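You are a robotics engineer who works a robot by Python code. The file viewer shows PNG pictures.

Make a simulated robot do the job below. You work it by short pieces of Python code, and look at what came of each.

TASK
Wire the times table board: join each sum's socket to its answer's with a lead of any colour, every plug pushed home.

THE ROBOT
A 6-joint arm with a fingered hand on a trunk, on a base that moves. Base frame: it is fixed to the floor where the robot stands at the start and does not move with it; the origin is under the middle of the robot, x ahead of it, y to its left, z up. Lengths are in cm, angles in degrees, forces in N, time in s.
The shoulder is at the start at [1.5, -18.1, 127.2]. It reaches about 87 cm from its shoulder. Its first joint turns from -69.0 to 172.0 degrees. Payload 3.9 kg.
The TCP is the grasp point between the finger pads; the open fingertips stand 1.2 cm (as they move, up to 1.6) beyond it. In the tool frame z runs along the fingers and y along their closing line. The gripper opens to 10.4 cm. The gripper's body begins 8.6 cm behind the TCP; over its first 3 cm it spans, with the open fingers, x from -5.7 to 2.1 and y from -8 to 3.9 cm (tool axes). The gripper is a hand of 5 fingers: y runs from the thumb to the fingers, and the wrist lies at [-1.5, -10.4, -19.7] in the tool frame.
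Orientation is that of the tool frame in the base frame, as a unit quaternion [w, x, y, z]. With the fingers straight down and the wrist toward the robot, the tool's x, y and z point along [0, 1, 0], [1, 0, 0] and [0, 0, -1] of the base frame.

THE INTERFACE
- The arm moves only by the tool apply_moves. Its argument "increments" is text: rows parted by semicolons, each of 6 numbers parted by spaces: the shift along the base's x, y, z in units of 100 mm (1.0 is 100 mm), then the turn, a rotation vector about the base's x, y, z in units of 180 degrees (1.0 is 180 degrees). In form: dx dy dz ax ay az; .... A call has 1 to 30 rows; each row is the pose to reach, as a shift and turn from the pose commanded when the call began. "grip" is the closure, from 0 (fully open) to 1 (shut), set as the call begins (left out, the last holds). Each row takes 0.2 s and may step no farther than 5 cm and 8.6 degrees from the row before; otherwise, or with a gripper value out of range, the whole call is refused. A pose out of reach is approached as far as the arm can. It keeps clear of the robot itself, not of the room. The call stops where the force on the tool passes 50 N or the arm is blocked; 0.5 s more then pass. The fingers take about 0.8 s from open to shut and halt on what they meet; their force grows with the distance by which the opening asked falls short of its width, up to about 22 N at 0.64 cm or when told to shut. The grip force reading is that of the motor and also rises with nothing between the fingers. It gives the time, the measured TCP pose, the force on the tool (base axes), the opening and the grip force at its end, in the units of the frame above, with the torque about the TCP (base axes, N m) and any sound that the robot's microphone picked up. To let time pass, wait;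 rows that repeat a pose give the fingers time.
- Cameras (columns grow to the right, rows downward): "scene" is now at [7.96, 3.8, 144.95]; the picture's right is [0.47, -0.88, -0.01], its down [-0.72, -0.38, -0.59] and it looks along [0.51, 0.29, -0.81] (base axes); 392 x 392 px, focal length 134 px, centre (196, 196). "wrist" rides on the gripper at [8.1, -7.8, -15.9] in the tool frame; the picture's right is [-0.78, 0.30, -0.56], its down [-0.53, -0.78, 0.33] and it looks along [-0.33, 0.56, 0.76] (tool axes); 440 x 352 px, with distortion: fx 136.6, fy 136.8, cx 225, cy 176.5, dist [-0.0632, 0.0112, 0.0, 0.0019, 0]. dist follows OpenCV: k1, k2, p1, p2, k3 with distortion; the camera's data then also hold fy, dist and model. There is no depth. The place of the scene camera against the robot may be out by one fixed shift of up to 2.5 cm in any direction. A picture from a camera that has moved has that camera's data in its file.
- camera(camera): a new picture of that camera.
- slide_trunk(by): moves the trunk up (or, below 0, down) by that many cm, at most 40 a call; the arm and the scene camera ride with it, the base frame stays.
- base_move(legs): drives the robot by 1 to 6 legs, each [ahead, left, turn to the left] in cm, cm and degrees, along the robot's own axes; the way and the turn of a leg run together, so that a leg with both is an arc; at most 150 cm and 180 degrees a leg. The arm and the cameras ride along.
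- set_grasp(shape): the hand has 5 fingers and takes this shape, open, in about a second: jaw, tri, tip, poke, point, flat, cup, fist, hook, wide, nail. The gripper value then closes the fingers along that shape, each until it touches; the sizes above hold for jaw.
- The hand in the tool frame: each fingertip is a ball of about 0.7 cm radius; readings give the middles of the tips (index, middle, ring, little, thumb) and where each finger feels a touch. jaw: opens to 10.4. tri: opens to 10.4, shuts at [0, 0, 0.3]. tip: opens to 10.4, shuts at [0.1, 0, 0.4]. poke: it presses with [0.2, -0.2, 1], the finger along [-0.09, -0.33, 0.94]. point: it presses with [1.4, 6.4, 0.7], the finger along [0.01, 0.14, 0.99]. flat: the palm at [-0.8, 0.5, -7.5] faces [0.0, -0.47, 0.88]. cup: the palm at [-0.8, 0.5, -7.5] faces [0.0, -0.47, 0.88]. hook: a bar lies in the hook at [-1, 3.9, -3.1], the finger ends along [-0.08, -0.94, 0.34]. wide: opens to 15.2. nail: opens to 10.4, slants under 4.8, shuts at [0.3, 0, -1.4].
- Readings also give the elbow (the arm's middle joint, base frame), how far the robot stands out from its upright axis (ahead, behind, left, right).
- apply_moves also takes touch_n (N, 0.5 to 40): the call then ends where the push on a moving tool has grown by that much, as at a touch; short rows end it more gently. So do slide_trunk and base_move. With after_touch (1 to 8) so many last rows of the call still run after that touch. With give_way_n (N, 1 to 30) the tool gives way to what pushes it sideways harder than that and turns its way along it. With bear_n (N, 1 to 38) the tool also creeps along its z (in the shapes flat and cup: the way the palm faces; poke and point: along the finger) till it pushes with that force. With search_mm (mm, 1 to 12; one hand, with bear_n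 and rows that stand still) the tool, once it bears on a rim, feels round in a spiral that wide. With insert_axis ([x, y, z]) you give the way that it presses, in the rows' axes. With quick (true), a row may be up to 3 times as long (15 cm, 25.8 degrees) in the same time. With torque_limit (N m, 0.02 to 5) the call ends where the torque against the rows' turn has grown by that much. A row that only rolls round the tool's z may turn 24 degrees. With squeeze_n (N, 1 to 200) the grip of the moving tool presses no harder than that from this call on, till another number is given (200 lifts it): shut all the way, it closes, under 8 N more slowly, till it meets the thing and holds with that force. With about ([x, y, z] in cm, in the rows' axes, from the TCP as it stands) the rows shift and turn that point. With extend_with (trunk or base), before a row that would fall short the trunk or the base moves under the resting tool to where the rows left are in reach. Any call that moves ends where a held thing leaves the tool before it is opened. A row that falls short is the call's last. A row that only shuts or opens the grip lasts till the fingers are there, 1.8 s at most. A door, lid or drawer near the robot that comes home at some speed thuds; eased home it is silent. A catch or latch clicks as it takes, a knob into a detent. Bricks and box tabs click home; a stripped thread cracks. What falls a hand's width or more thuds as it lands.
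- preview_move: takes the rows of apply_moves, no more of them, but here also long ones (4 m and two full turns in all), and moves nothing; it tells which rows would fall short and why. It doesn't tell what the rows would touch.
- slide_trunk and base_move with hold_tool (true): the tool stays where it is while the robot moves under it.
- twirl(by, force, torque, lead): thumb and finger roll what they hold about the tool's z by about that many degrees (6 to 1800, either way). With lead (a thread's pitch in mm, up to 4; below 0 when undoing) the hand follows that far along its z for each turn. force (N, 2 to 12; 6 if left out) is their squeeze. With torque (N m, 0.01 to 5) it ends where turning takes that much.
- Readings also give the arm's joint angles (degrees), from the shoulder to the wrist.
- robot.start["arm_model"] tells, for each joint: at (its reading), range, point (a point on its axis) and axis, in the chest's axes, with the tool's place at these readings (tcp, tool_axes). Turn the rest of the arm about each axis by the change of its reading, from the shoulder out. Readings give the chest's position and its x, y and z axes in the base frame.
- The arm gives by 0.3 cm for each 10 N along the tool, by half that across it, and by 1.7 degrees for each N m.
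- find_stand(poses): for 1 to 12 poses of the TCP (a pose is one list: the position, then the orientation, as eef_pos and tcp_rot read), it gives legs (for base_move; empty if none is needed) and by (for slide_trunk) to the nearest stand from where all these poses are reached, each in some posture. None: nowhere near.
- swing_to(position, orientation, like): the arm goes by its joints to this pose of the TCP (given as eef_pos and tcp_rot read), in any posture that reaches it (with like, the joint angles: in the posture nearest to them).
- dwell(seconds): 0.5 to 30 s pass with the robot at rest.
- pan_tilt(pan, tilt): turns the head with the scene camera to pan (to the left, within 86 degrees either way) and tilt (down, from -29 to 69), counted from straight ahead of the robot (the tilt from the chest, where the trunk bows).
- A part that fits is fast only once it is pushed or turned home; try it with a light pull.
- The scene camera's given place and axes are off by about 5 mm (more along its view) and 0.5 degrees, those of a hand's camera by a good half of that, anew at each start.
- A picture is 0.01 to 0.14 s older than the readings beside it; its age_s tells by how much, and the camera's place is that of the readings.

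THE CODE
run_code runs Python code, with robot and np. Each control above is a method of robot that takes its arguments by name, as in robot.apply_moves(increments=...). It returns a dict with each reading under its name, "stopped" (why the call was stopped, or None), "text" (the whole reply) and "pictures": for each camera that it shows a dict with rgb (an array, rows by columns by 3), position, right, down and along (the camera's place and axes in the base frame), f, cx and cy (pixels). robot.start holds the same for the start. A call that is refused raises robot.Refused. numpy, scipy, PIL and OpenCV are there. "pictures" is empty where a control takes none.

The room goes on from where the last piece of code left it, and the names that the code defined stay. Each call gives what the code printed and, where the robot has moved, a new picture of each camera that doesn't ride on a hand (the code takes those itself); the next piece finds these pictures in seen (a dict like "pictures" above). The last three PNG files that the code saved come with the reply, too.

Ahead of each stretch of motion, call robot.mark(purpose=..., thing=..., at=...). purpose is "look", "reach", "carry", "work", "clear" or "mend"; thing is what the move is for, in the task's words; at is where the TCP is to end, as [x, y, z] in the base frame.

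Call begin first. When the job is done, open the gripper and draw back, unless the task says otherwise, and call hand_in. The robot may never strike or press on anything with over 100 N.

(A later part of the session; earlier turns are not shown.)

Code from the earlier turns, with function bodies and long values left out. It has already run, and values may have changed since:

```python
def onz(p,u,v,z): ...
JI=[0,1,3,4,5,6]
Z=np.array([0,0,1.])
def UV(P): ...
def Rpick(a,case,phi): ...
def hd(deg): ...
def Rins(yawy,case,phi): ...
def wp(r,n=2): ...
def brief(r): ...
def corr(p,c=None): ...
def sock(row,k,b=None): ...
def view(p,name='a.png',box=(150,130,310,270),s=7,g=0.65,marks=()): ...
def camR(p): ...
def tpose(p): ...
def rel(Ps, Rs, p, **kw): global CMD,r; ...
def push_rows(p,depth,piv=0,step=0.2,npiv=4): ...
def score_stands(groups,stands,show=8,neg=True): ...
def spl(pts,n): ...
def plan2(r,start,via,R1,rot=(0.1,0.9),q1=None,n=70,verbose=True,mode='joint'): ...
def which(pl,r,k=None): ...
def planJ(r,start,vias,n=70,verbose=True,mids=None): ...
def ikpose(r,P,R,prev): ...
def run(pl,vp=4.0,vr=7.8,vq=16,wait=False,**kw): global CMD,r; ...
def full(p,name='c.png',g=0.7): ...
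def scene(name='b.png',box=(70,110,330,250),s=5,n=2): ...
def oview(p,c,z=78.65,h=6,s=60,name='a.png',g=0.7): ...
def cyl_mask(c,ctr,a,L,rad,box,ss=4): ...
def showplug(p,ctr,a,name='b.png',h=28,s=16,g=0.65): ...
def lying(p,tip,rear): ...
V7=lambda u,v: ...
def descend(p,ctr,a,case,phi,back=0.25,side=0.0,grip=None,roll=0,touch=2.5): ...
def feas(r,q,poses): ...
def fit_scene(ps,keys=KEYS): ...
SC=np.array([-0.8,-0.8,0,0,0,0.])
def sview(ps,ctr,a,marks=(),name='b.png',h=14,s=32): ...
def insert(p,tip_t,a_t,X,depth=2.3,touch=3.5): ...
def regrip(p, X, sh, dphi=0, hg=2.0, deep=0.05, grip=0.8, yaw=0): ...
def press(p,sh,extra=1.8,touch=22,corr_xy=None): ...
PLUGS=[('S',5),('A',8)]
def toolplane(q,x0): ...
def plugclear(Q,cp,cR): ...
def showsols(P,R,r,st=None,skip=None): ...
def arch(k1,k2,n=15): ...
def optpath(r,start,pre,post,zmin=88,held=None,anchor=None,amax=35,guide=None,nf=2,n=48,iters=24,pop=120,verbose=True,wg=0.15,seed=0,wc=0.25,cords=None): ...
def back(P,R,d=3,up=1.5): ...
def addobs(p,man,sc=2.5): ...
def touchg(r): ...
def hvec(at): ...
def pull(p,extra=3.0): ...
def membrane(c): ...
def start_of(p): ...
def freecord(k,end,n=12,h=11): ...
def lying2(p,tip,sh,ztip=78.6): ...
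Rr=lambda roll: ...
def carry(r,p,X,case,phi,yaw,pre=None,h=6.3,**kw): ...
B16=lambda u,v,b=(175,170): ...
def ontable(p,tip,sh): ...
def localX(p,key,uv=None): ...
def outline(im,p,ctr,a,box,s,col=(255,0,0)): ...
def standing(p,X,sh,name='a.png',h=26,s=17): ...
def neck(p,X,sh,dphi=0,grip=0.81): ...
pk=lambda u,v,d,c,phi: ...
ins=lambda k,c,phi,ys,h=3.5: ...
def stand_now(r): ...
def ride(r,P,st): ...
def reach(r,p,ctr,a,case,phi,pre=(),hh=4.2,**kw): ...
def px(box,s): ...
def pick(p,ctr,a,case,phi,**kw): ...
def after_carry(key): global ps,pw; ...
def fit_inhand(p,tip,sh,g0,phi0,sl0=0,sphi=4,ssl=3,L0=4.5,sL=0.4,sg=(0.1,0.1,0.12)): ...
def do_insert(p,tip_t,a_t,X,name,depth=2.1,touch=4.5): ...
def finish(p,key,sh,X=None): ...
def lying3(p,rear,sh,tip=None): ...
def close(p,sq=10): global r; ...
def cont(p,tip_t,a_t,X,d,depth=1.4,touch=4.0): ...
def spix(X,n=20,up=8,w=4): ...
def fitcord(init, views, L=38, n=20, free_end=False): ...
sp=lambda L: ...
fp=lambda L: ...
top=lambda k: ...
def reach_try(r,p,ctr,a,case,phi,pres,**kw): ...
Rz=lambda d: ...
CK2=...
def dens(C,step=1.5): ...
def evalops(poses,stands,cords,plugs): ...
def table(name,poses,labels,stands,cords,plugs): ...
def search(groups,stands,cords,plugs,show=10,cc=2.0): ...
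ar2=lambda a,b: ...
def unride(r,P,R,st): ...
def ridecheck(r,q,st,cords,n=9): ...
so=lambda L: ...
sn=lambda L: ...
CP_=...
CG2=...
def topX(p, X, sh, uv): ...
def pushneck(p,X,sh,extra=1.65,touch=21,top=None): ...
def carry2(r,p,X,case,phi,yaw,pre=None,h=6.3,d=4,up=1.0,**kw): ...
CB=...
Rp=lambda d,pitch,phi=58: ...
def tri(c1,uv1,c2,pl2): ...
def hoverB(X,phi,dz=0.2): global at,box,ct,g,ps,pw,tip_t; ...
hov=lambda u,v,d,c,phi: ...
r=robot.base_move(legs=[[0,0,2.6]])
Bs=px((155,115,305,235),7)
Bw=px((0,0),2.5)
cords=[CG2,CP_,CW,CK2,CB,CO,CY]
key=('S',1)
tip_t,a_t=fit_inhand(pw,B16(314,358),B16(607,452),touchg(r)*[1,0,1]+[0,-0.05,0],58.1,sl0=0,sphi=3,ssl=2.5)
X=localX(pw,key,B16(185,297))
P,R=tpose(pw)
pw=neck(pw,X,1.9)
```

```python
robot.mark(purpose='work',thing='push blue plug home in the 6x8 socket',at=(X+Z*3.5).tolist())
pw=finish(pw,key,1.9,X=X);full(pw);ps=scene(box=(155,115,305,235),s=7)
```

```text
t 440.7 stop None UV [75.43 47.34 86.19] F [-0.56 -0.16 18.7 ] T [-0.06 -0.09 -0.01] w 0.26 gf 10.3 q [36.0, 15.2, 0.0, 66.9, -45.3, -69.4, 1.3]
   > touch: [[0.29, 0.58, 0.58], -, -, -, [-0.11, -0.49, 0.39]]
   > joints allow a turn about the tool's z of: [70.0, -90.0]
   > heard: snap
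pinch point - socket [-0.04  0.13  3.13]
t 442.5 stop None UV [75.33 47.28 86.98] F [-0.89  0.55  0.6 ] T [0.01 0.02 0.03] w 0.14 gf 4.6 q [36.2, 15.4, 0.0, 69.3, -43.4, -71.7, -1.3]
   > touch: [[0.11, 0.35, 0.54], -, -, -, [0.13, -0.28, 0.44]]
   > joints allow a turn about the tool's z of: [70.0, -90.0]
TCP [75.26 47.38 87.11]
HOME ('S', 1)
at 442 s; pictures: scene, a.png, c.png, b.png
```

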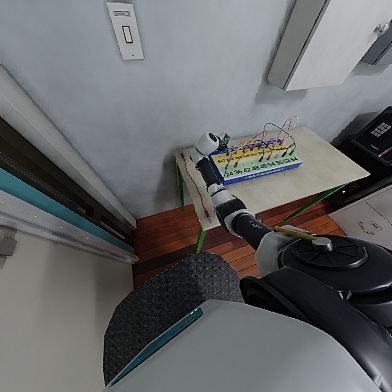

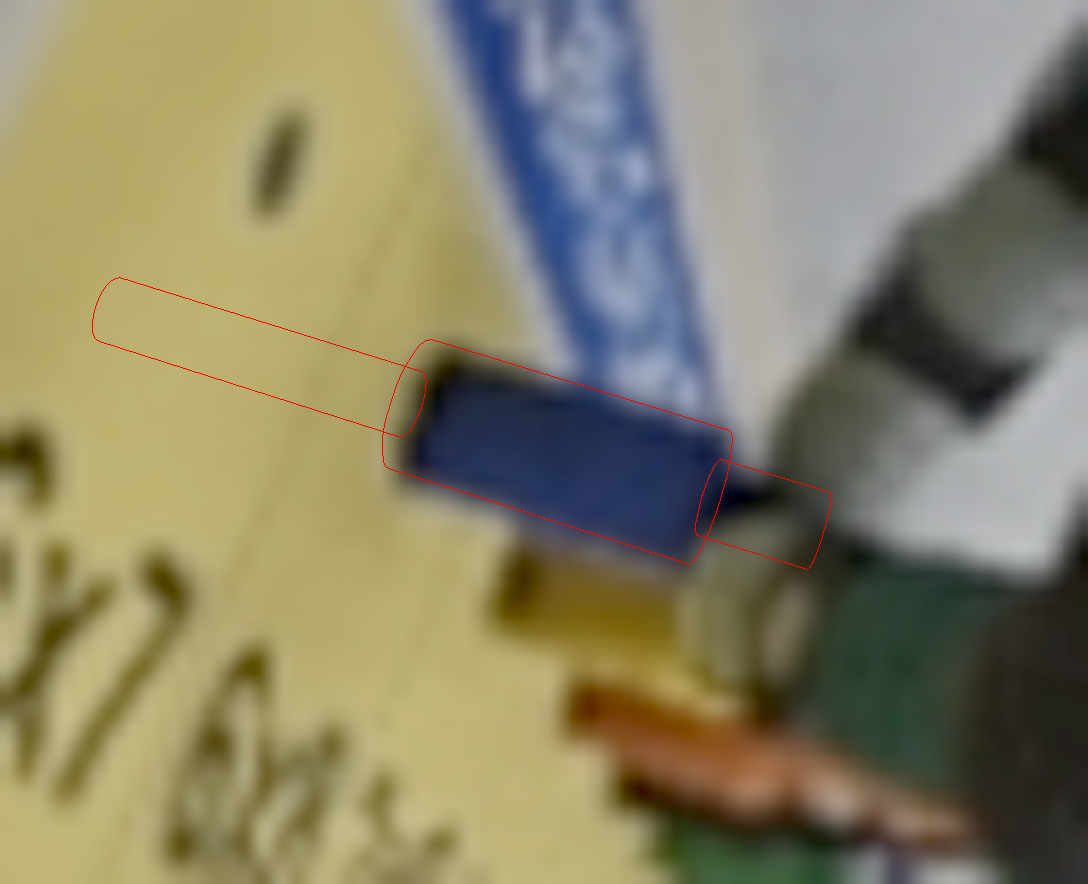

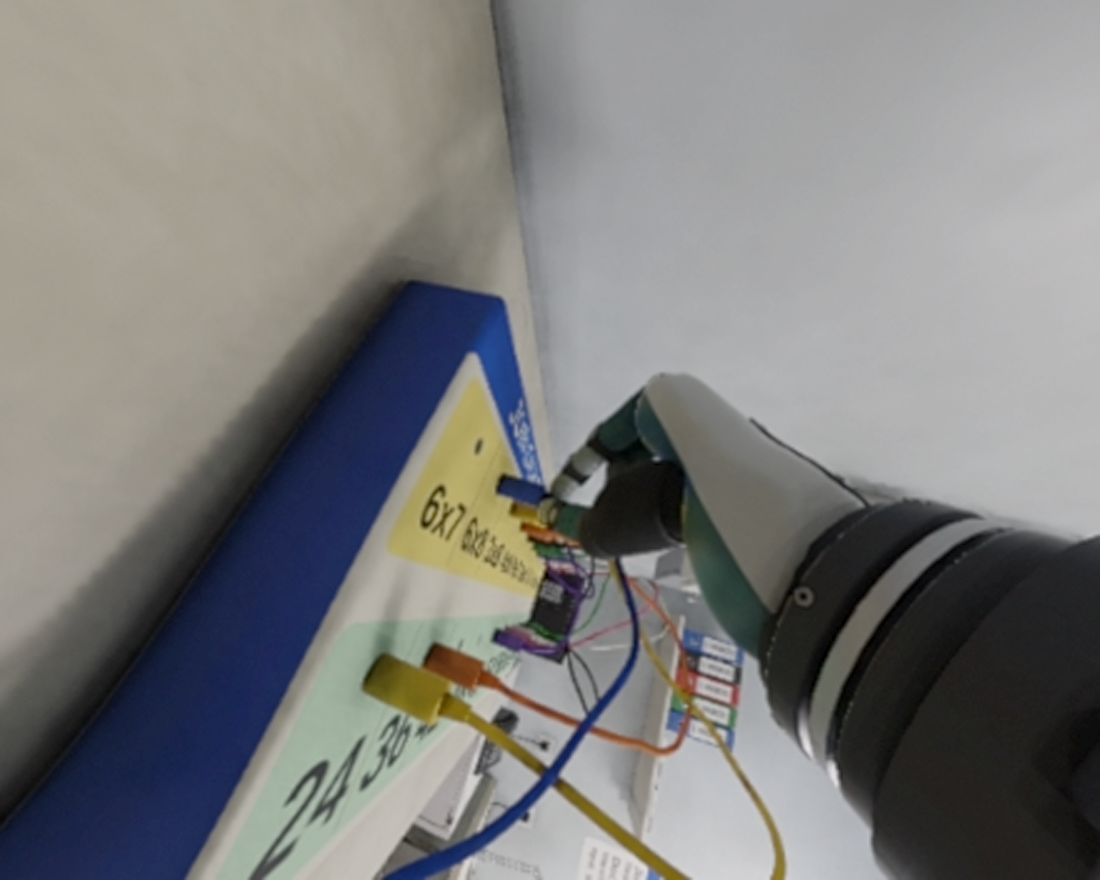

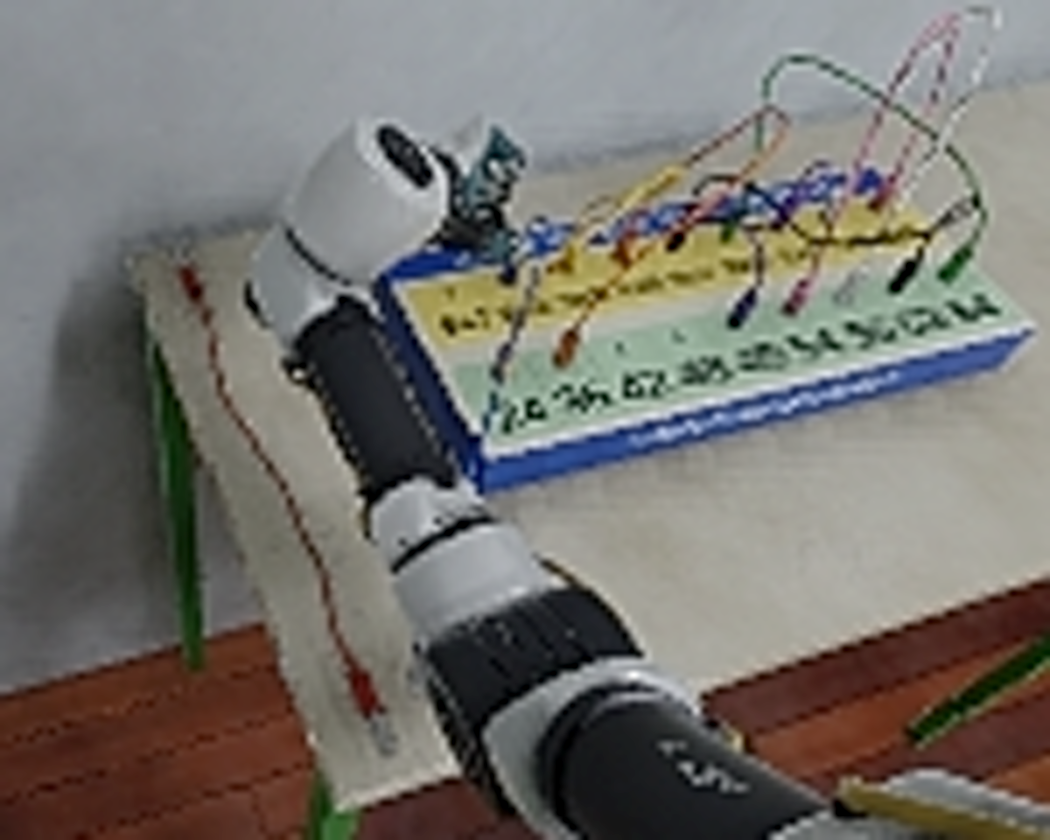

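```python
ps=scene(box=(195,170,245,230),s=18,n=5)
c=corr(ps,SC)
print(UV(onz(c,*Bs(412,665),78.6)),UV(onz(c,*Bs(385,750),78.6)))
```

```text
[46.87 67.07 78.6 ] [41.92 71.08 78.6 ]
at 442 s; pictures: b.png
```

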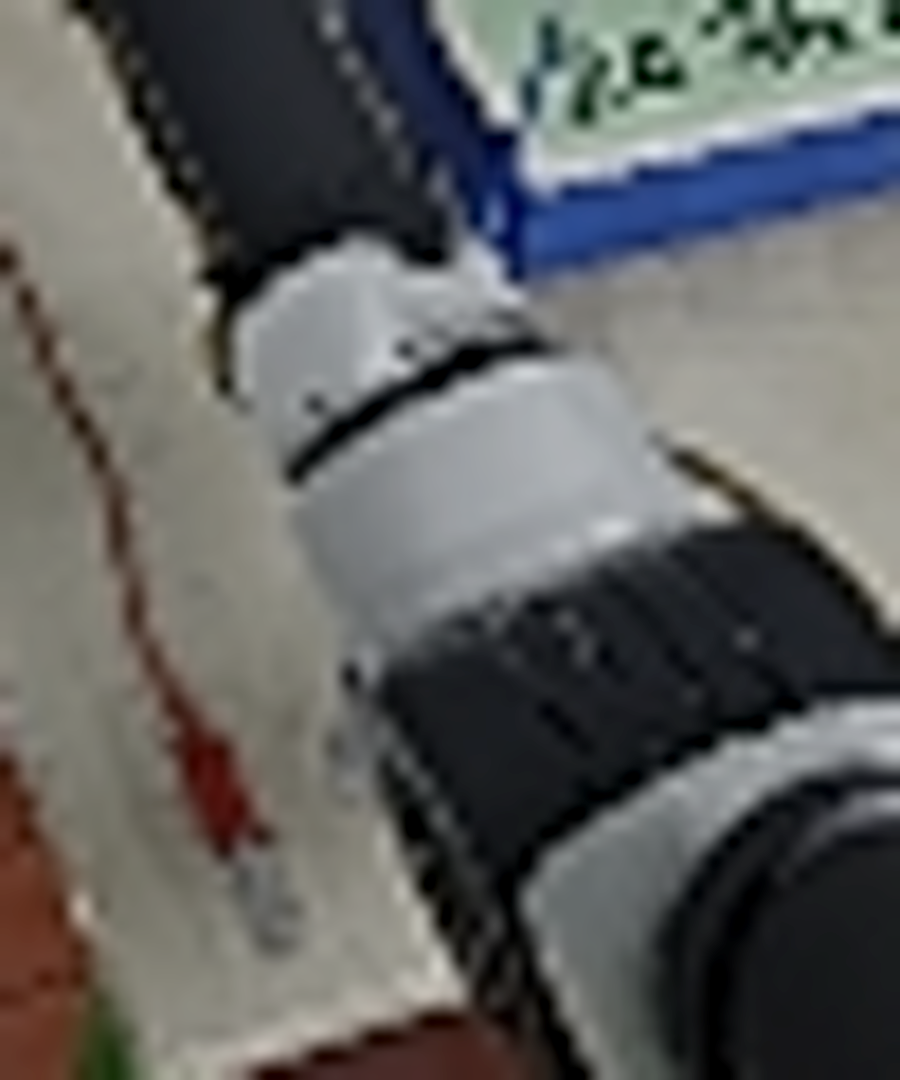

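```python
B18=px((195,170),18);tipb=onz(c,*B18(345,792),78.6);print(UV(tipb))
a=hd(155);ctr=tipb-a*4.4;ctr[2]=78.65;print(UV(ctr))
ps7=scene(name='b.png',box=(155,115,305,235),s=7)
wl=[Bw(*x) for x in [(600,545),(617,565),(634,600),(635,650),(615,695),(575,740),(545,785),(490,832),(440,860),(385,880)]]
sl_=[Bs(*x) for x in [(515,250),(535,228),(555,225),(548,255),(530,290),(512,340),(497,390),(485,445)]]
init=[top(('S',1)),[75,47,89],[73,47,92],[69,49,92],[65,53,89],[60,58,84],[55,62.5,79.5],UV(ctr-a*2.5)]
CBl=fitcord(init[:6],[(corr(pw),wl),(corr(ps7,SC),sl_)],L=26,n=14);CBl=np.vstack([CBl,init[6:]]);print(np.round(CBl).tolist())
CORDS=[dens(c_) for c_ in cords+[CBl]]
P,R=tpose(pw)
pl=reach(r,pw,ctr,a,'A',59,pre=[back(P,R,4.5,1.5)],wc=2,zmin=85)
```

```text
[44.98 67.76 78.6 ]
[48.96 65.9  78.65]
cost 561.7
[[75.0, 47.0, 87.0], [74.0, 46.0, 89.0], [73.0, 47.0, 90.0], [72.0, 47.0, 91.0], [71.0, 48.0, 92.0], [69.0, 49.0, 93.0], [68.0, 50.0, 92.0], [67.0, 51.0, 91.0], [65.0, 52.0, 90.0], [64.0, 53.0, 89.0], [63.0, 54.0, 88.0], [63.0, 55.0, 87.0], [62.0, 55.0, 87.0], [60.0, 58.0, 84.0], [55.0, 62.0, 80.0], [51.0, 65.0, 79.0]]
ok True cost 22.0 marg 28 det -31.6..-12.3 hand 4.7 arm 6.5 rows 19 end [  7.  57. 104. 104. -87. -28.]
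    hand table 4.7 step 89 part 6
    hand board 4.8 step 0 part 2
    (75 47 87.1) (76 52 88.6) (76 52 88.6) (76 52 88.7) (75 52 88.8) (75 54 88.6) (74 55 88.3) (71 57 88.5) (67 60 88.2) (62 62 86.9) (57 63 86.0) (53 64 85.6) (52 65 85.3)
    plugs [0.3 3.5 3.4 3.5 4.3 5.1 4.2 3.6 6.  7.5 8.2 8.8] 
    cords [0.9 4.2 4.1 4.2 5.  5.5 4.6 3.9 2.9 2.9 3.  2.9]
   [  1.  55. 107. 101. -83. -30.] e 0.01 marg 32 det -13.7 hand 1.1 arm 6.4
every row is in reach
at 442 s; pictures: scene, b.png
```

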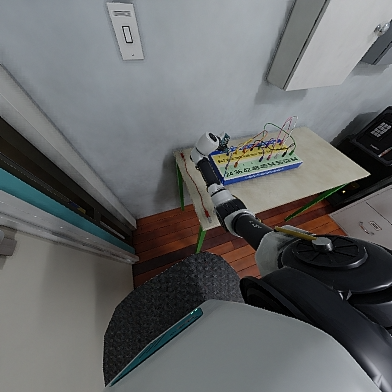

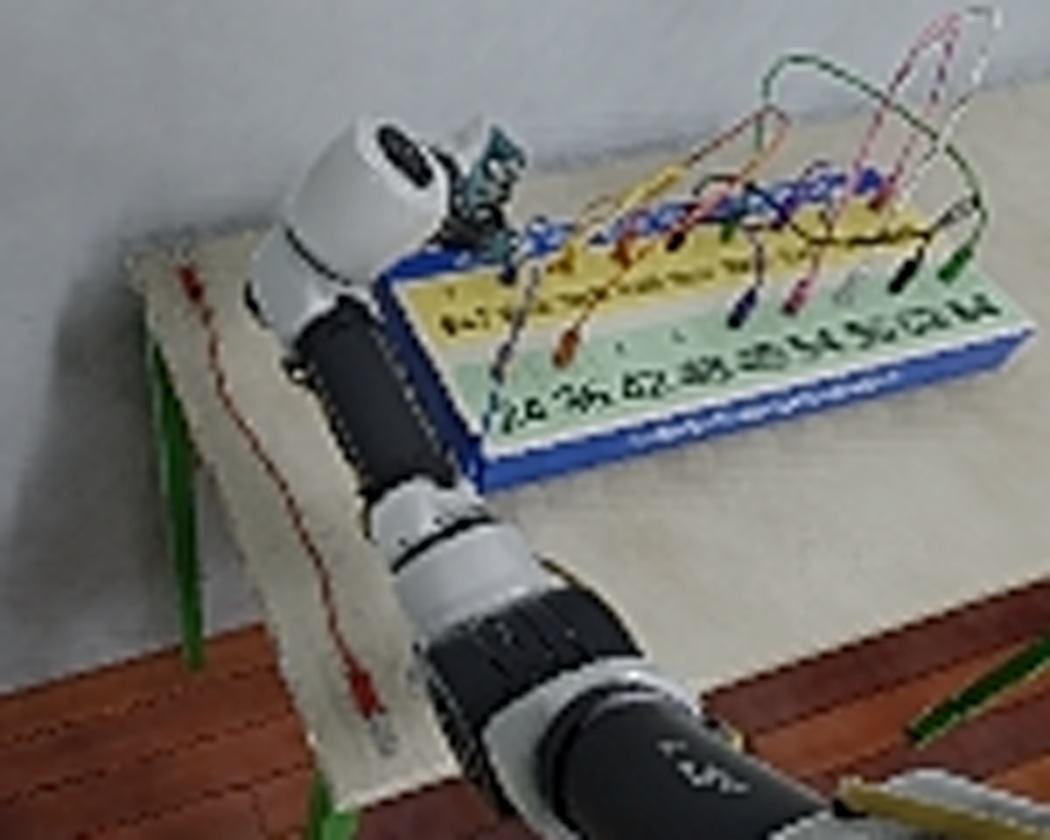

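```python
robot.mark(purpose='reach',thing='blue lead, free plug',at=(ctr+Z*0.6).tolist())
run(pl,4.0,wait=True,grip=0.73)
pw=wp(r,5);im,box=showplug(pw,ctr,a,name='a.png',h=28,s=16);full(pw);print(box,r['fingertips']);ps=scene(box=(155,115,305,235),s=7)
```

```text
t 448.3 stop None UV [51.85 64.6  82.7 ] F [ 0.44  0.09 -0.3 ] T [0.01 0.01 0.01] w 2.85 gf 0.0 q [7.9, 56.3, 0.0, 104.9, 102.7, -87.8, -27.4]
   > joints allow a turn about the tool's z of: [80.0, -30.0]
rows 20 err [ 0.16 -0.03 -0.15] [-0.06  0.09 -0.1 ]
[171 175 239 231] [[-0.08, 2.15, 0.47], [-0.84, -0.46, -4.67], [-2.52, -0.77, -5.45], [-3.63, -0.84, -6.15], [0.0, -2.2, 0.25]]
at 448 s; pictures: scene, a.png, c.png, b.png
```

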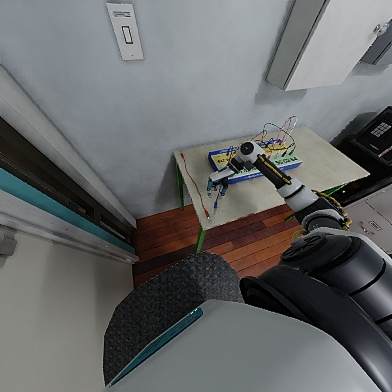

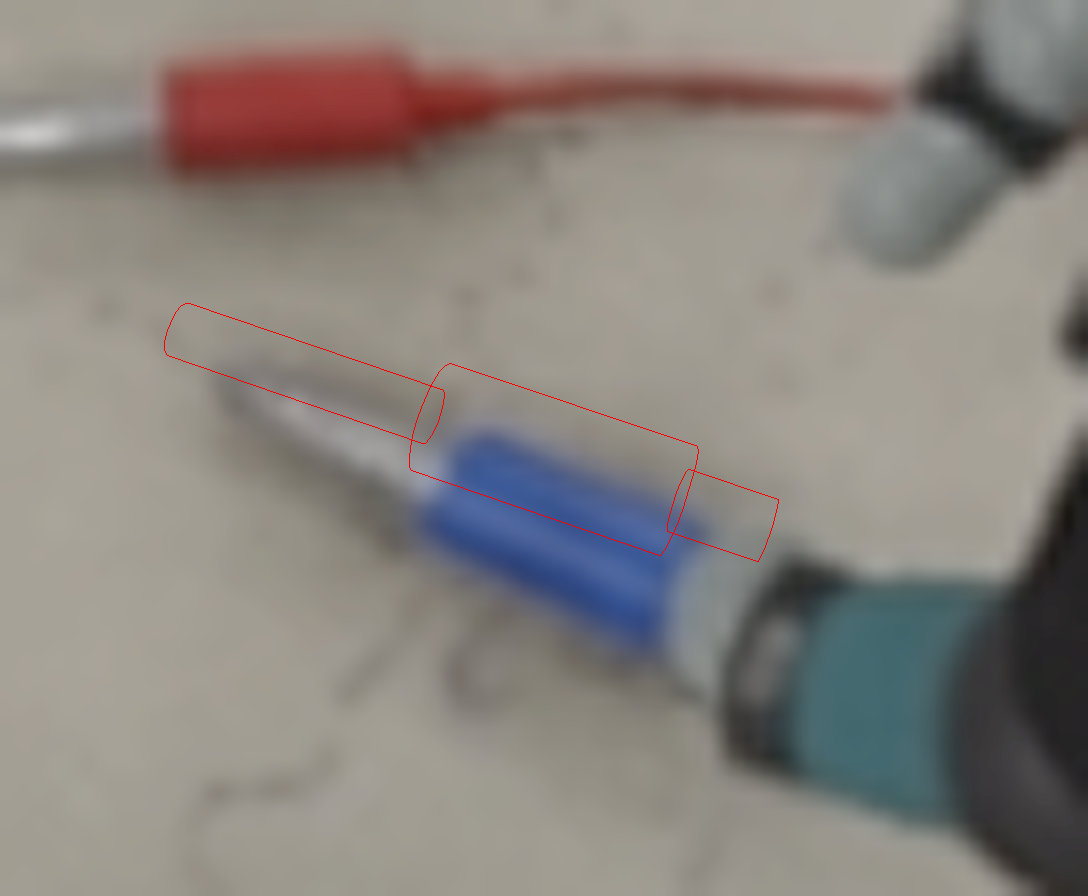

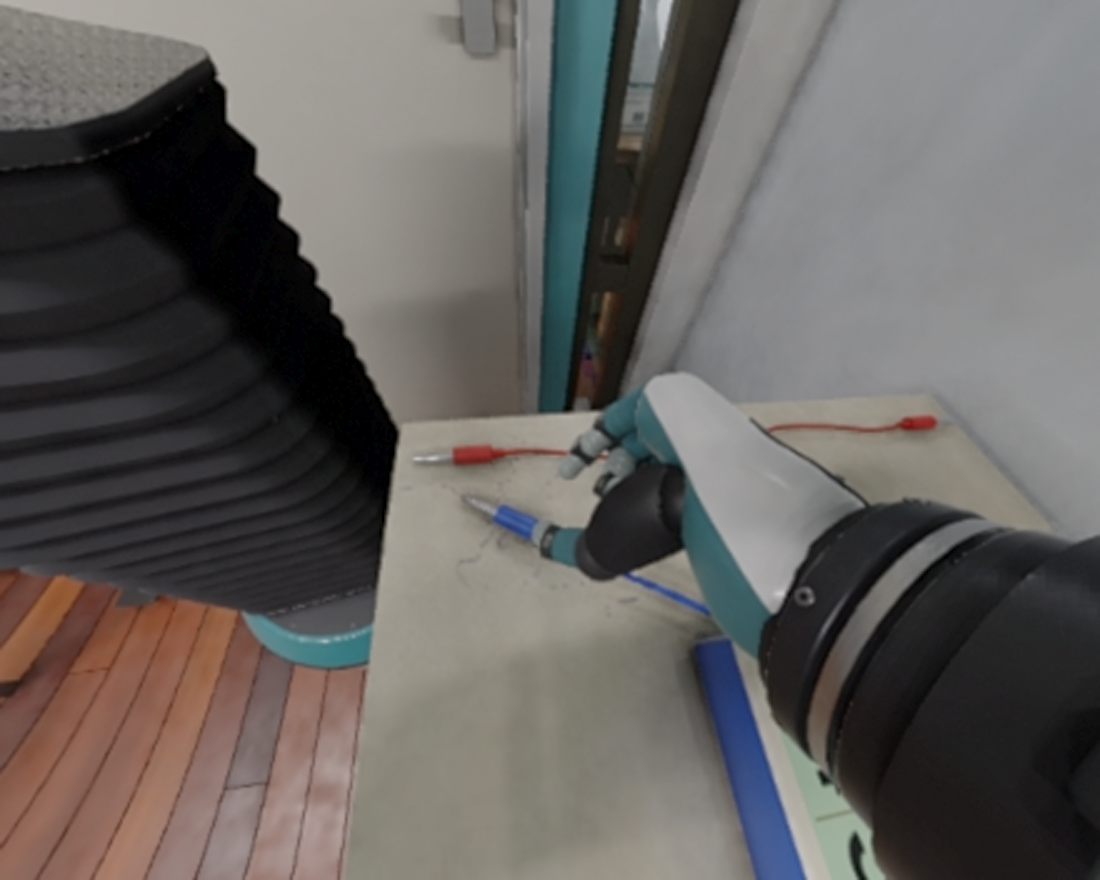

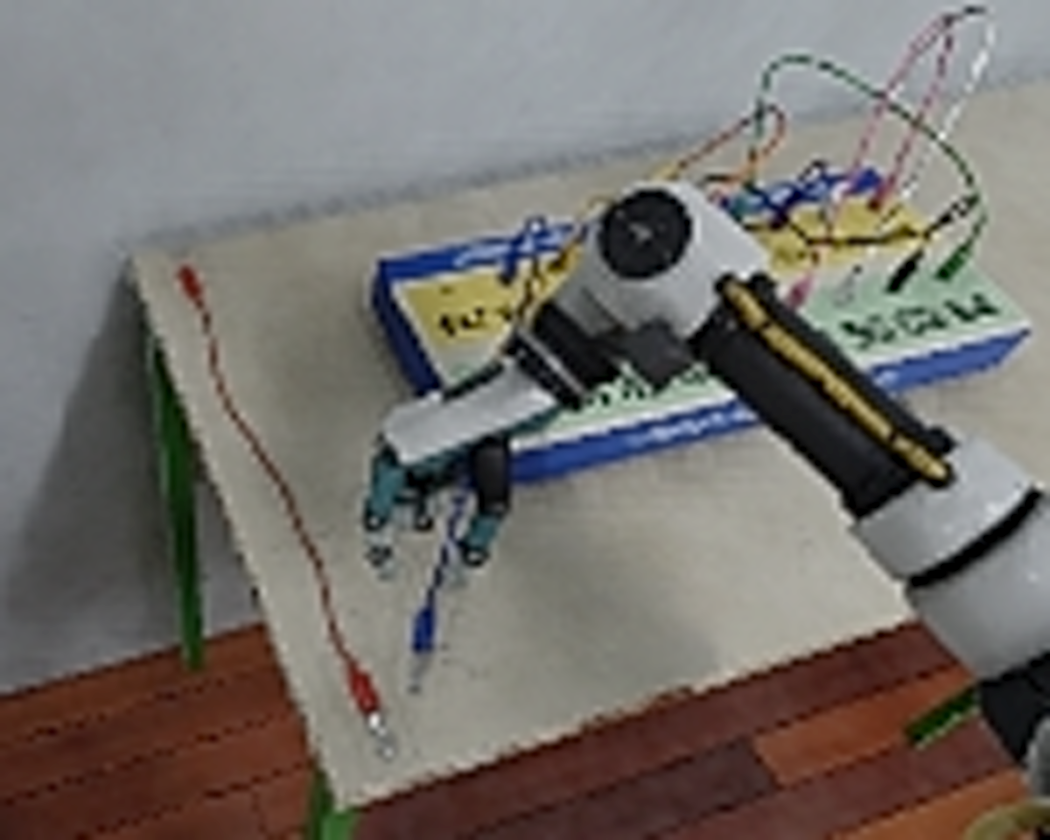

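```python
B=px(box,16);ctr,a=lying2(pw,B(208,372),B(442,479))
im,box=showplug(pw,ctr,a,name='a.png',h=28,s=16)
c=corr(ps,SC);print('scene: ctr',UV(onz(c,*Bs(423,630),78.65)),'tip',UV(onz(c,*Bs(414,692),78.5)))
Rt=Rpick(a,'A',59);print(feas(r,np.array(r['joint angles']),[(ctr+Z*0.6-a*0.5,Rt)]))
```

```text
pin 2.88 ctr [49.04 65.02 78.65] dir 149.2
scene: ctr [48.97 65.23 78.65] tip [44.97 67.62 78.5 ]
   [ -3.  60. 107. 104. -75. -29.] e 0.00 marg 37 det -11.6 hand 1.1 arm 6.8
True
at 448 s; pictures: a.png
```

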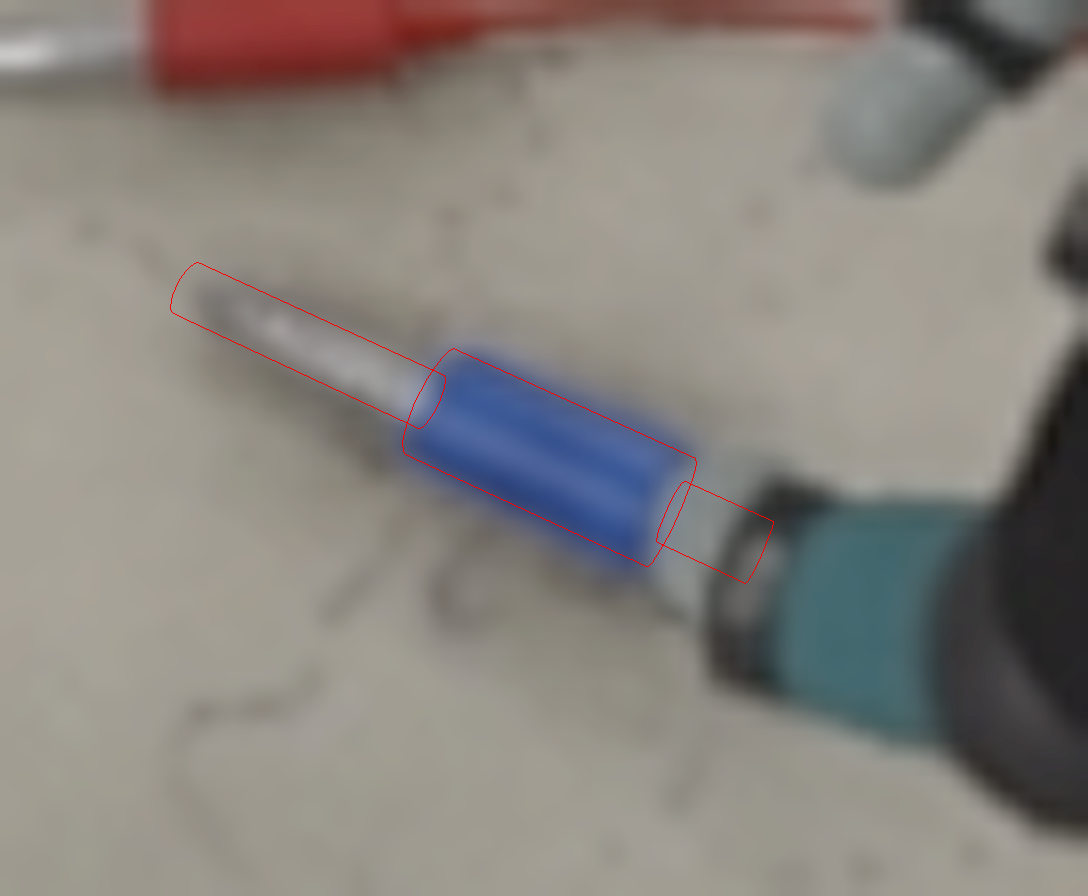

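```python
Pt,Rt=descend(pw,ctr,a,'A',59,grip=0.73)
pw=wp(r,3);P,R=tpose(pw);print('down at',UV(P),'off',UV(P-Pt),r['fingertips'])
im,box=showplug(pw,ctr,a,name='a.png',h=28,s=16)
```

```text
hand clearance 1.08 6 target [49.47 64.76 79.27]
t 451.9 stop stopped in row 14: the force on the tool changed by as much as was asked; the commanded pose now lies on the row's line, as far along as the tool got UV [49.63 64.76 79.25] F [-0.46  0.23  0.1 ] T [-0.02  0.01 -0.01] w 2.96 gf 0.1 q [-3.3, 61.0, 0.0, 108.6, 103.9, -74.1, -27.7]
   > touch: [-, -, -, -, [-0.6, -2.4, 1.23]]
   > joints allow a turn about the tool's z of: [80.0, -40.0]
   > stopped in row 14: the force on the tool changed by as much as was asked; the commanded pose now lies on the row's line, as far along as the tool got
down at [49.52 64.76 79.31] off [0.04 0.   0.04] [[-0.08, 2.15, 0.47], [-0.84, -0.46, -4.67], [-2.52, -0.77, -5.45], [-3.63, -0.84, -6.15], [0.0, -2.2, 0.25]]
at 452 s; pictures: scene, a.png
```

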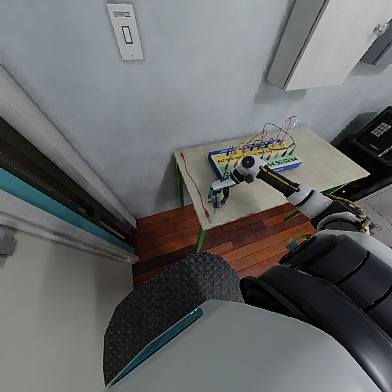

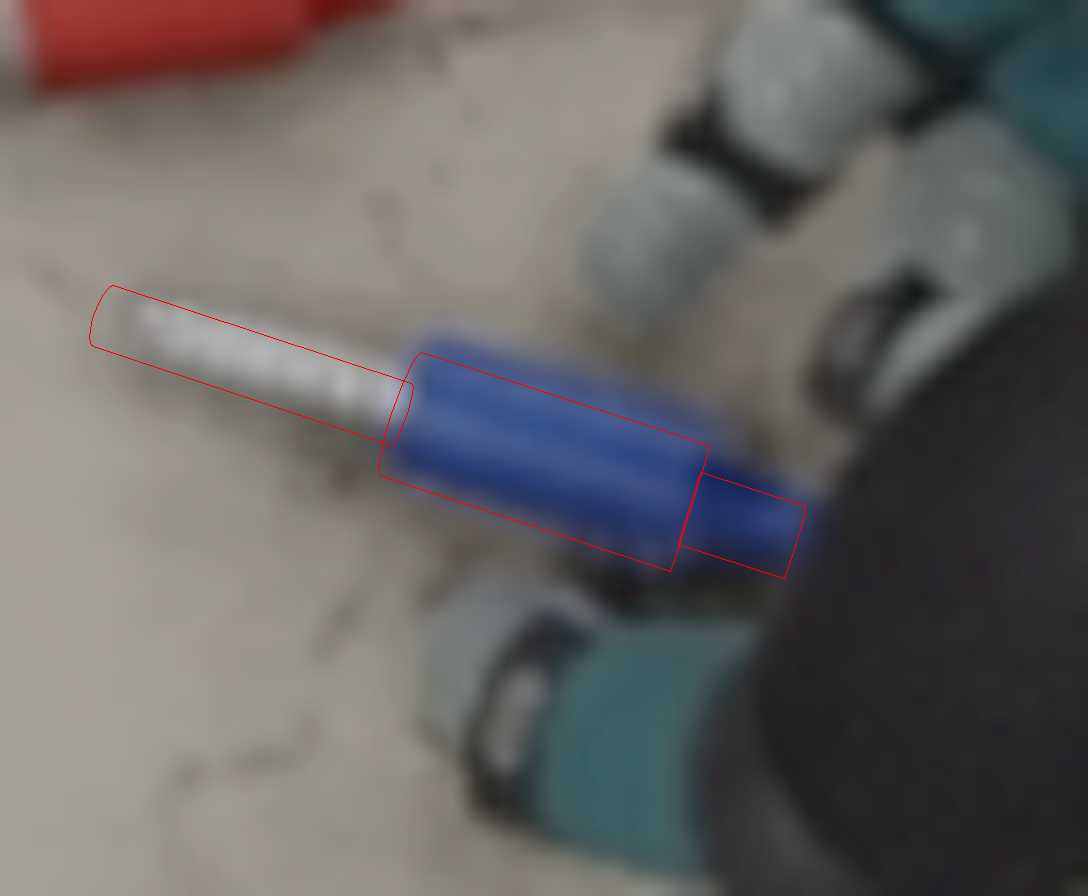

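```python
P,R=tpose(pw)
rel([P-Z*0.05],[R],pw,grip=1.0,squeeze_n=10)
if touchg(r) is None or r['gripper_force']<2: r=robot.dwell(seconds=0.5);brief(r)
print(r['fingertips'],'g',touchg(r));pw=wp(r,3)
view(pw,name='a.png',box=(175,170,245,220),s=16);
```

```text
t 453.7 stop None UV [49.46 64.78 79.21] F [-0.31  0.39  0.1 ] T [-0.02 -0.01 -0.03] w 1.07 gf 4.8 q [-3.5, 61.0, 0.0, 108.5, 103.9, -74.0, -27.9]
   > touch: [[0.01, 0.77, 0.32], -, -, -, [-0.02, -0.71, 0.51]]
   > joints allow a turn about the tool's z of: [80.0, -40.0]
[[0.07, 1.16, 0.45], [-0.75, -0.34, -5.26], [-2.57, -0.66, -6.08], [-3.54, -0.61, -6.68], [0.13, -1.17, 0.28]] g [-0.01  0.03  0.42]
at 454 s; pictures: scene, a.png
```

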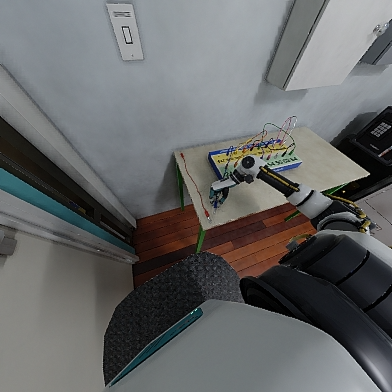

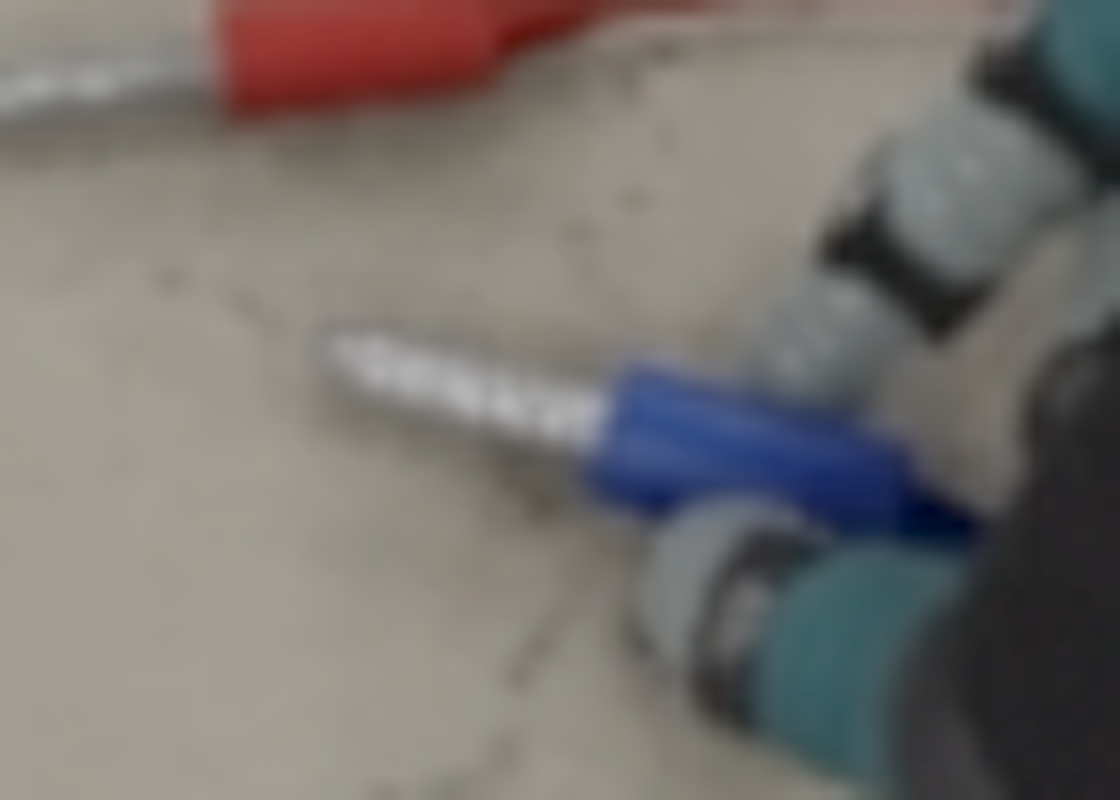

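```python
ontable(pw,B16(312,346),B16(603,428))
ys=[78,82,86,90,94,98]
for h in (3.3,6.2):
    o,QQ=evalops(ins(('A',3),'A',58,ys,h=h),[stand_now(r)],cords,PLUGS);print(np.round(np.c_[ys,o[0],QQ[0][:,JI]],1))
print(np.round(CK2).tolist());print(np.round(CB).tolist());print(np.round(CP_).tolist());print(np.round(CG2).tolist())
```

```text
on table: tip [ 3.81 -0.02  2.91] sh [1.37 0.1  1.41] phi 58.3 slope -2.5 len 2.87
[[  78.   -99.     0.8    5.9    2.8    3.1   10.2  -24.4   72.9   68.    -7.3   39.9    3. ]
 [  82.   -99.     2.6    8.1    2.3    2.5    9.6  -38.8   84.1   72.3   19.2   42.7  -14.8]
 [  86.   -99.     3.8    8.3    2.3    2.9    9.6  -28.6   78.3   65.3    1.1   49.9   -5.3]
 [  90.   -99.     3.9    7.9    2.1    2.7    8.8  -12.3   70.4   55.1  -21.2   60.6    4.3]
 [  94.     7.6    3.9   11.1    1.8    2.4    8.1   -5.9   80.2   59.9  156.4  -62.2 -163.1]
 [  98.    11.1    3.9   10.6    1.5    2.1    6.8    3.1   75.8   55.9  146.2  -70.1 -160.9]]
[[  78.   -99.     1.1    7.     3.     2.3   10.3  -26.    75.4   70.1   -7.7   36.7    7.1]
 [  82.   -99.     2.5    7.8    2.6    1.8    9.6  -18.9   73.    63.6  -17.    47.2   11.2]
 [  86.   -99.     4.     8.7    2.5    1.8    9.6  -19.8   74.6   62.5  -13.4   51.3    6.4]
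 [  90.   -99.     6.6   11.     3.6    1.9    9.   -27.7   81.2   61.6   -0.3   57.3   -3.1]
 [  94.   -99.     6.8   10.7    3.7    1.9    8.7  -10.8   73.2   53.2  -21.8   66.4    5.4]
 [  98.     9.3    6.8   13.2    3.5    2.     7.1   -2.6   81.9   58.4  154.7  -68.2 -161.6]]
[[65.0, 26.0, 87.0], [66.0, 26.0, 88.0], [66.0, 26.0, 90.0], [67.0, 25.0, 92.0], [68.0, 24.0, 93.0], [69.0, 23.0, 94.0], [69.0, 22.0, 95.0], [70.0, 21.0, 96.0], [70.0, 20.0, 97.0], [71.0, 19.0, 98.0], [71.0, 17.0, 99.0], [72.0, 16.0, 100.0], [74.0, 14.0, 100.0], [74.0, 12.0, 99.0], [75.0, 11.0, 97.0], [75.0, 11.0, 95.0], [75.0, 10.0, 93.0], [75.0, 10.0, 91.0], [75.0, 10.0, 89.0], [74.0, 11.0, 87.0]]
[[75.0, 31.0, 87.0], [75.0, 31.0, 88.0], [75.0, 31.0, 90.0], [74.0, 30.0, 90.0], [72.0, 29.0, 90.0], [71.0, 28.0, 90.0], [69.0, 28.0, 90.0], [67.0, 27.0, 90.0], [65.0, 26.0, 91.0], [64.0, 25.0, 93.0], [63.0, 23.0, 94.0], [62.0, 21.0, 94.0], [62.0, 20.0, 95.0], [61.0, 18.0, 97.0], [62.0, 17.0, 95.0], [63.0, 16.0, 94.0], [64.0, 15.0, 92.0], [65.0, 15.0, 91.0], [66.0, 15.0, 89.0], [65.0, 16.0, 87.0]]
[[65.0, 32.0, 87.0], [66.0, 32.0, 88.0], [68.0, 33.0, 89.0], [69.0, 33.0, 90.0], [70.0, 33.0, 90.0], [72.0, 33.0, 91.0], [73.0, 32.0, 91.0], [74.0, 32.0, 90.0], [76.0, 32.0, 89.0], [77.0, 32.0, 89.0], [78.0, 31.0, 88.0], [79.0, 31.0, 87.0], [79.0, 30.0, 86.0], [79.0, 28.0, 85.0], [78.0, 27.0, 85.0], [77.0, 27.0, 86.0], [76.0, 26.0, 87.0], [74.0, 26.0, 87.0], [73.0, 26.0, 87.0], [72.0, 25.0, 88.0], [72.0, 24.0, 90.0], [72.0, 23.0, 91.0], [73.0, 22.0, 91.0], [74.0, 21.0, 90.0], [74.0, 21.0, 88.0], [75.0, 21.0, 87.0]]
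[[75.0, 26.0, 87.0], [76.0, 26.0, 89.0], [77.0, 26.0, 91.0], [78.0, 25.0, 92.0], [79.0, 25.0, 93.0], [81.0, 23.0, 93.0], [82.0, 22.0, 93.0], [83.0, 20.0, 93.0], [82.0, 19.0, 93.0], [81.0, 18.0, 93.0], [79.0, 17.0, 93.0], [77.0, 16.0, 93.0], [75.0, 15.0, 93.0], [74.0, 14.0, 93.0], [72.0, 14.0, 92.0], [70.0, 13.0, 92.0], [68.0, 13.0, 91.0], [66.0, 12.0, 90.0], [65.0, 11.0, 89.0], [65.0, 11.0, 87.0]]
at 454 s; pictures: none, as the robot has not moved
```

```python
P,R=tpose(pw);X=sock('A',3);CORDS=[dens(c_) for c_ in cords]
ys=[98,101,104,107]
for h in (2.6,6.2):
    o,QQ=evalops(ins(('A',3),'A',58,ys,h=h),[stand_now(r)],cords,PLUGS);print(np.round(np.c_[ys,o[0],QQ[0][:,JI]],1))
for y_ in (100,103):
    Rt=Rins(y_,'A',58);Pt=X+Z*6.2;showsols(*back(Pt,Rt,4,1.0),r)
```

```text
[[  98.    11.     3.1   10.     1.4    2.     6.8    4.3   74.5   55.2  144.6  -70.6 -161. ]
 [ 101.    11.3    3.2    9.6    1.1    1.8    5.8   11.2   71.6   51.2  137.8  -77.1 -160.7]
 [ 104.    10.7    3.2    9.3    0.9    1.6    4.9   18.6   68.8   46.3  130.9  -83.9 -161.3]
 [ 107.     9.     3.2    9.     0.7    1.4    4.    27.2   65.9   39.9  123.   -91.1 -163. ]]
[[  98.     9.3    6.8   13.2    3.5    2.     7.1   -2.6   81.9   58.4  154.7  -68.2 -161.6]
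 [ 101.    12.4    6.8   12.8    3.4    2.1    6.1    5.3   78.    55.5  146.1  -74.5 -159.6]
 [ 104.    13.3    6.8   12.5    3.3    2.2    5.2   13.    74.5   51.9  138.4  -81.  -158.7]
 [ 107.    13.     6.8   12.3    3.2    2.3    4.3   21.2   71.2   47.1  130.7  -88.1 -159. ]]
    none
    none
at 454 s; pictures: none, as the robot has not moved
```

```python
s0=stand_now(r)
def appr(key,y_):
    Rt=Rins(y_,'A',58);Pt=sock(*key)+Z*6.2;return [back(Pt,Rt,4,1.0),(Pt,Rt),(Pt-Z*3.4,Rt)]
hs_=[-3,-1,1,3,5]
for y_ in (70,76,82,88):
    o,QQ=evalops(appr(('A',3),y_),[(s0[0],s0[1],h,s0[3]) for h in hs_],cords,PLUGS)
    print('yaw',y_,'plug/cord',np.round(o[2,:,3:].min(0),1),'marg',[tuple(np.round(x).astype(int).tolist()) for x in o[:,:,0]])
for y_ in (76,82,88,94):
    o,QQ=evalops(appr(('A',2),y_),[(s0[0],s0[1],h,s0[3]) for h in hs_],cords,PLUGS+[('A',3)])
    print('A2 yaw',y_,'plug/cord',np.round(o[1,:,3:].min(0),1),'marg',[tuple(np.round(x).astype(int).tolist()) for x in o[:,:,0]])
```

```text
yaw 70 plug/cord [ 3.3  1.4 13.1] marg [(5, 23, 28), (-99, 15, 20), (-99, 9, 14), (-99, 2, 10), (-99, -99, -99)]
yaw 76 plug/cord [ 2.9  1.5 12. ] marg [(12, 30, 35), (-99, 23, 28), (-99, 17, 22), (-99, 12, 18), (-99, -99, 10)]
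yaw 82 plug/cord [ 2.5  1.6 10.7] marg [(21, 39, 40), (15, 32, 37), (-99, 26, 31), (-99, 20, 26), (-99, 6, 19)]
yaw 88 plug/cord [2.1 1.7 9.3] marg [(31, 38, 34), (25, 37, 33), (11, 34, 30), (-99, 29, 27), (-99, 20, 23)]
A2 yaw 76 plug/cord [ 1.   0.  13.8] marg [(5, 25, 30), (-99, 16, 22), (-99, 9, 15), (-99, 7, 10), (-99, -99, 4)]
A2 yaw 82 plug/cord [ 1.2  0.2 12.4] marg [(12, 32, 37), (8, 24, 30), (-99, 17, 23), (-99, 12, 18), (-99, -99, 14)]
A2 yaw 88 plug/cord [ 1.4  0.4 10.8] marg [(22, 40, 42), (16, 33, 39), (-99, 27, 32), (-99, 20, 27), (-99, 9, 22)]
A2 yaw 94 plug/cord [1.6 0.6 9.2] marg [(33, 40, 36), (26, 38, 34), (15, 36, 32), (-99, 30, 29), (-99, 21, 25)]
at 454 s; pictures: none, as the robot has not moved
```

```python
print([l for l in r['text'].split('\n') if l.startswith('stands out')])
P,R=tpose(pw);q=np.array(r['joint angles']);st=(s0[0],s0[1],-2,s0[3])
for d_,up in ((0,4.5),(2,5.5),(4,6)):
    Pl=P-a*d_+Z*up;q2=ikpose(r,Pl,R,q);print(d_,up,np.round(q2[JI]));ridecheck(r,q2,st,cords,n=5)
```

```text
['stands out: [42.2, 32.4, 28.4, 54.9]']
0 4.5 [ -5.  71. 112. 113. -69. -27.]
leg [0.0, 0.0, -12.6]
  base [11. 89.] tcp [50. 65. 83.] hand 5.2 arm 10.8 cords 5.1
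  base [11. 89.] tcp [48. 63. 83.] hand 4.7 arm 11.4 cords 7.0
  base [11. 89.] tcp [47. 61. 83.] hand 4.6 arm 12.4 cords 9.4
  base [11. 89.] tcp [45. 59. 83.] hand 5.2 arm 13.7 cords 12.2
  base [11. 89.] tcp [44. 57. 83.] hand 5.2 arm 15.3 cords 14.2
2 5.5 [  1.  68. 108. 112. -75. -26.]
leg [0.0, 0.0, -12.6]
  base [11. 89.] tcp [52. 64. 84.] hand 5.4 arm 11.5 cords 3.5
  base [11. 89.] tcp [50. 62. 84.] hand 4.2 arm 11.9 cords 5.5
  base [11. 89.] tcp [49. 60. 84.] hand 4.1 arm 12.6 cords 8.2
  base [11. 89.] tcp [47. 58. 84.] hand 5.3 arm 13.7 cords 10.9
  base [11. 89.] tcp [45. 56. 84.] hand 6.2 arm 15.1 cords 12.6
4 6 [  6.  64. 104. 109. -81. -26.]
leg [0.0, 0.0, -12.6]
  base [11. 89.] tcp [53. 63. 85.] hand 5.0 arm 12.0 cords 1.9
  base [11. 89.] tcp [52. 61. 85.] hand 3.1 arm 12.1 cords 4.2
  base [11. 89.] tcp [50. 58. 85.] hand 2.8 arm 12.6 cords 7.1
  base [11. 89.] tcp [48. 56. 85.] hand 4.2 arm 13.5 cords 9.3
  base [11. 89.] tcp [47. 54. 85.] hand 5.9 arm 14.8 cords 11.1
at 454 s; pictures: none, as the robot has not moved
```

```python
robot.mark(purpose='carry',thing='blue plug to the 48 socket',at=(X+Z*6.2).tolist())
rel([P+Z*0.8,P+Z*2.4,P+Z*4.3-a*0.5,P+Z*5.6-a*1.3,P+Z*6.1-a*1.7],[R]*5,pw)
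print(touchg(r))
if touchg(r) is not None and r['grip_width']>0.5 and not r['stopped']:
    r=robot.base_move(legs=[[0,0,-12.6]]);brief(r);print(stand_now(r),touchg(r))
pw=wp(r,4);view(pw,name='a.png',box=(175,170,245,220),s=16);full(pw);ps=scene(box=(125,115,275,235),s=7)
```

```text
t 455.2 stop None UV [50.93 63.89 85.21] F [-1.17 -0.1   0.4 ] T [ 0.    0.   -0.01] w 1.13 gf 4.2 q [-0.7, 71.1, 0.0, 110.2, 113.6, -72.2, -25.5]
   > touch: [[0.14, 0.68, 0.44], -, -, -, [-0.05, -0.58, 0.37]]
   > joints allow a turn about the tool's z of: [20.0, -40.0]
[0.05 0.05 0.41]
t 456.7 stop None UV [44.69 55.83 85.25] F [-0.62 -0.77 -0.5 ] T [ 0.01 -0.01  0.04] w 1.05 gf 4.5 q [-0.7, 71.1, 0.0, 110.2, 113.6, -72.2, -25.5]
   > touch: [[0.03, 0.8, 0.56], -, -, -, [0.08, -0.62, 0.34]]
(np.float64(10.660270237078485), np.float64(88.3514206930056), -1.9000000000000004, 117.43) [0.06 0.09 0.45]
at 457 s; pictures: scene, a.png, c.png, b.png
```

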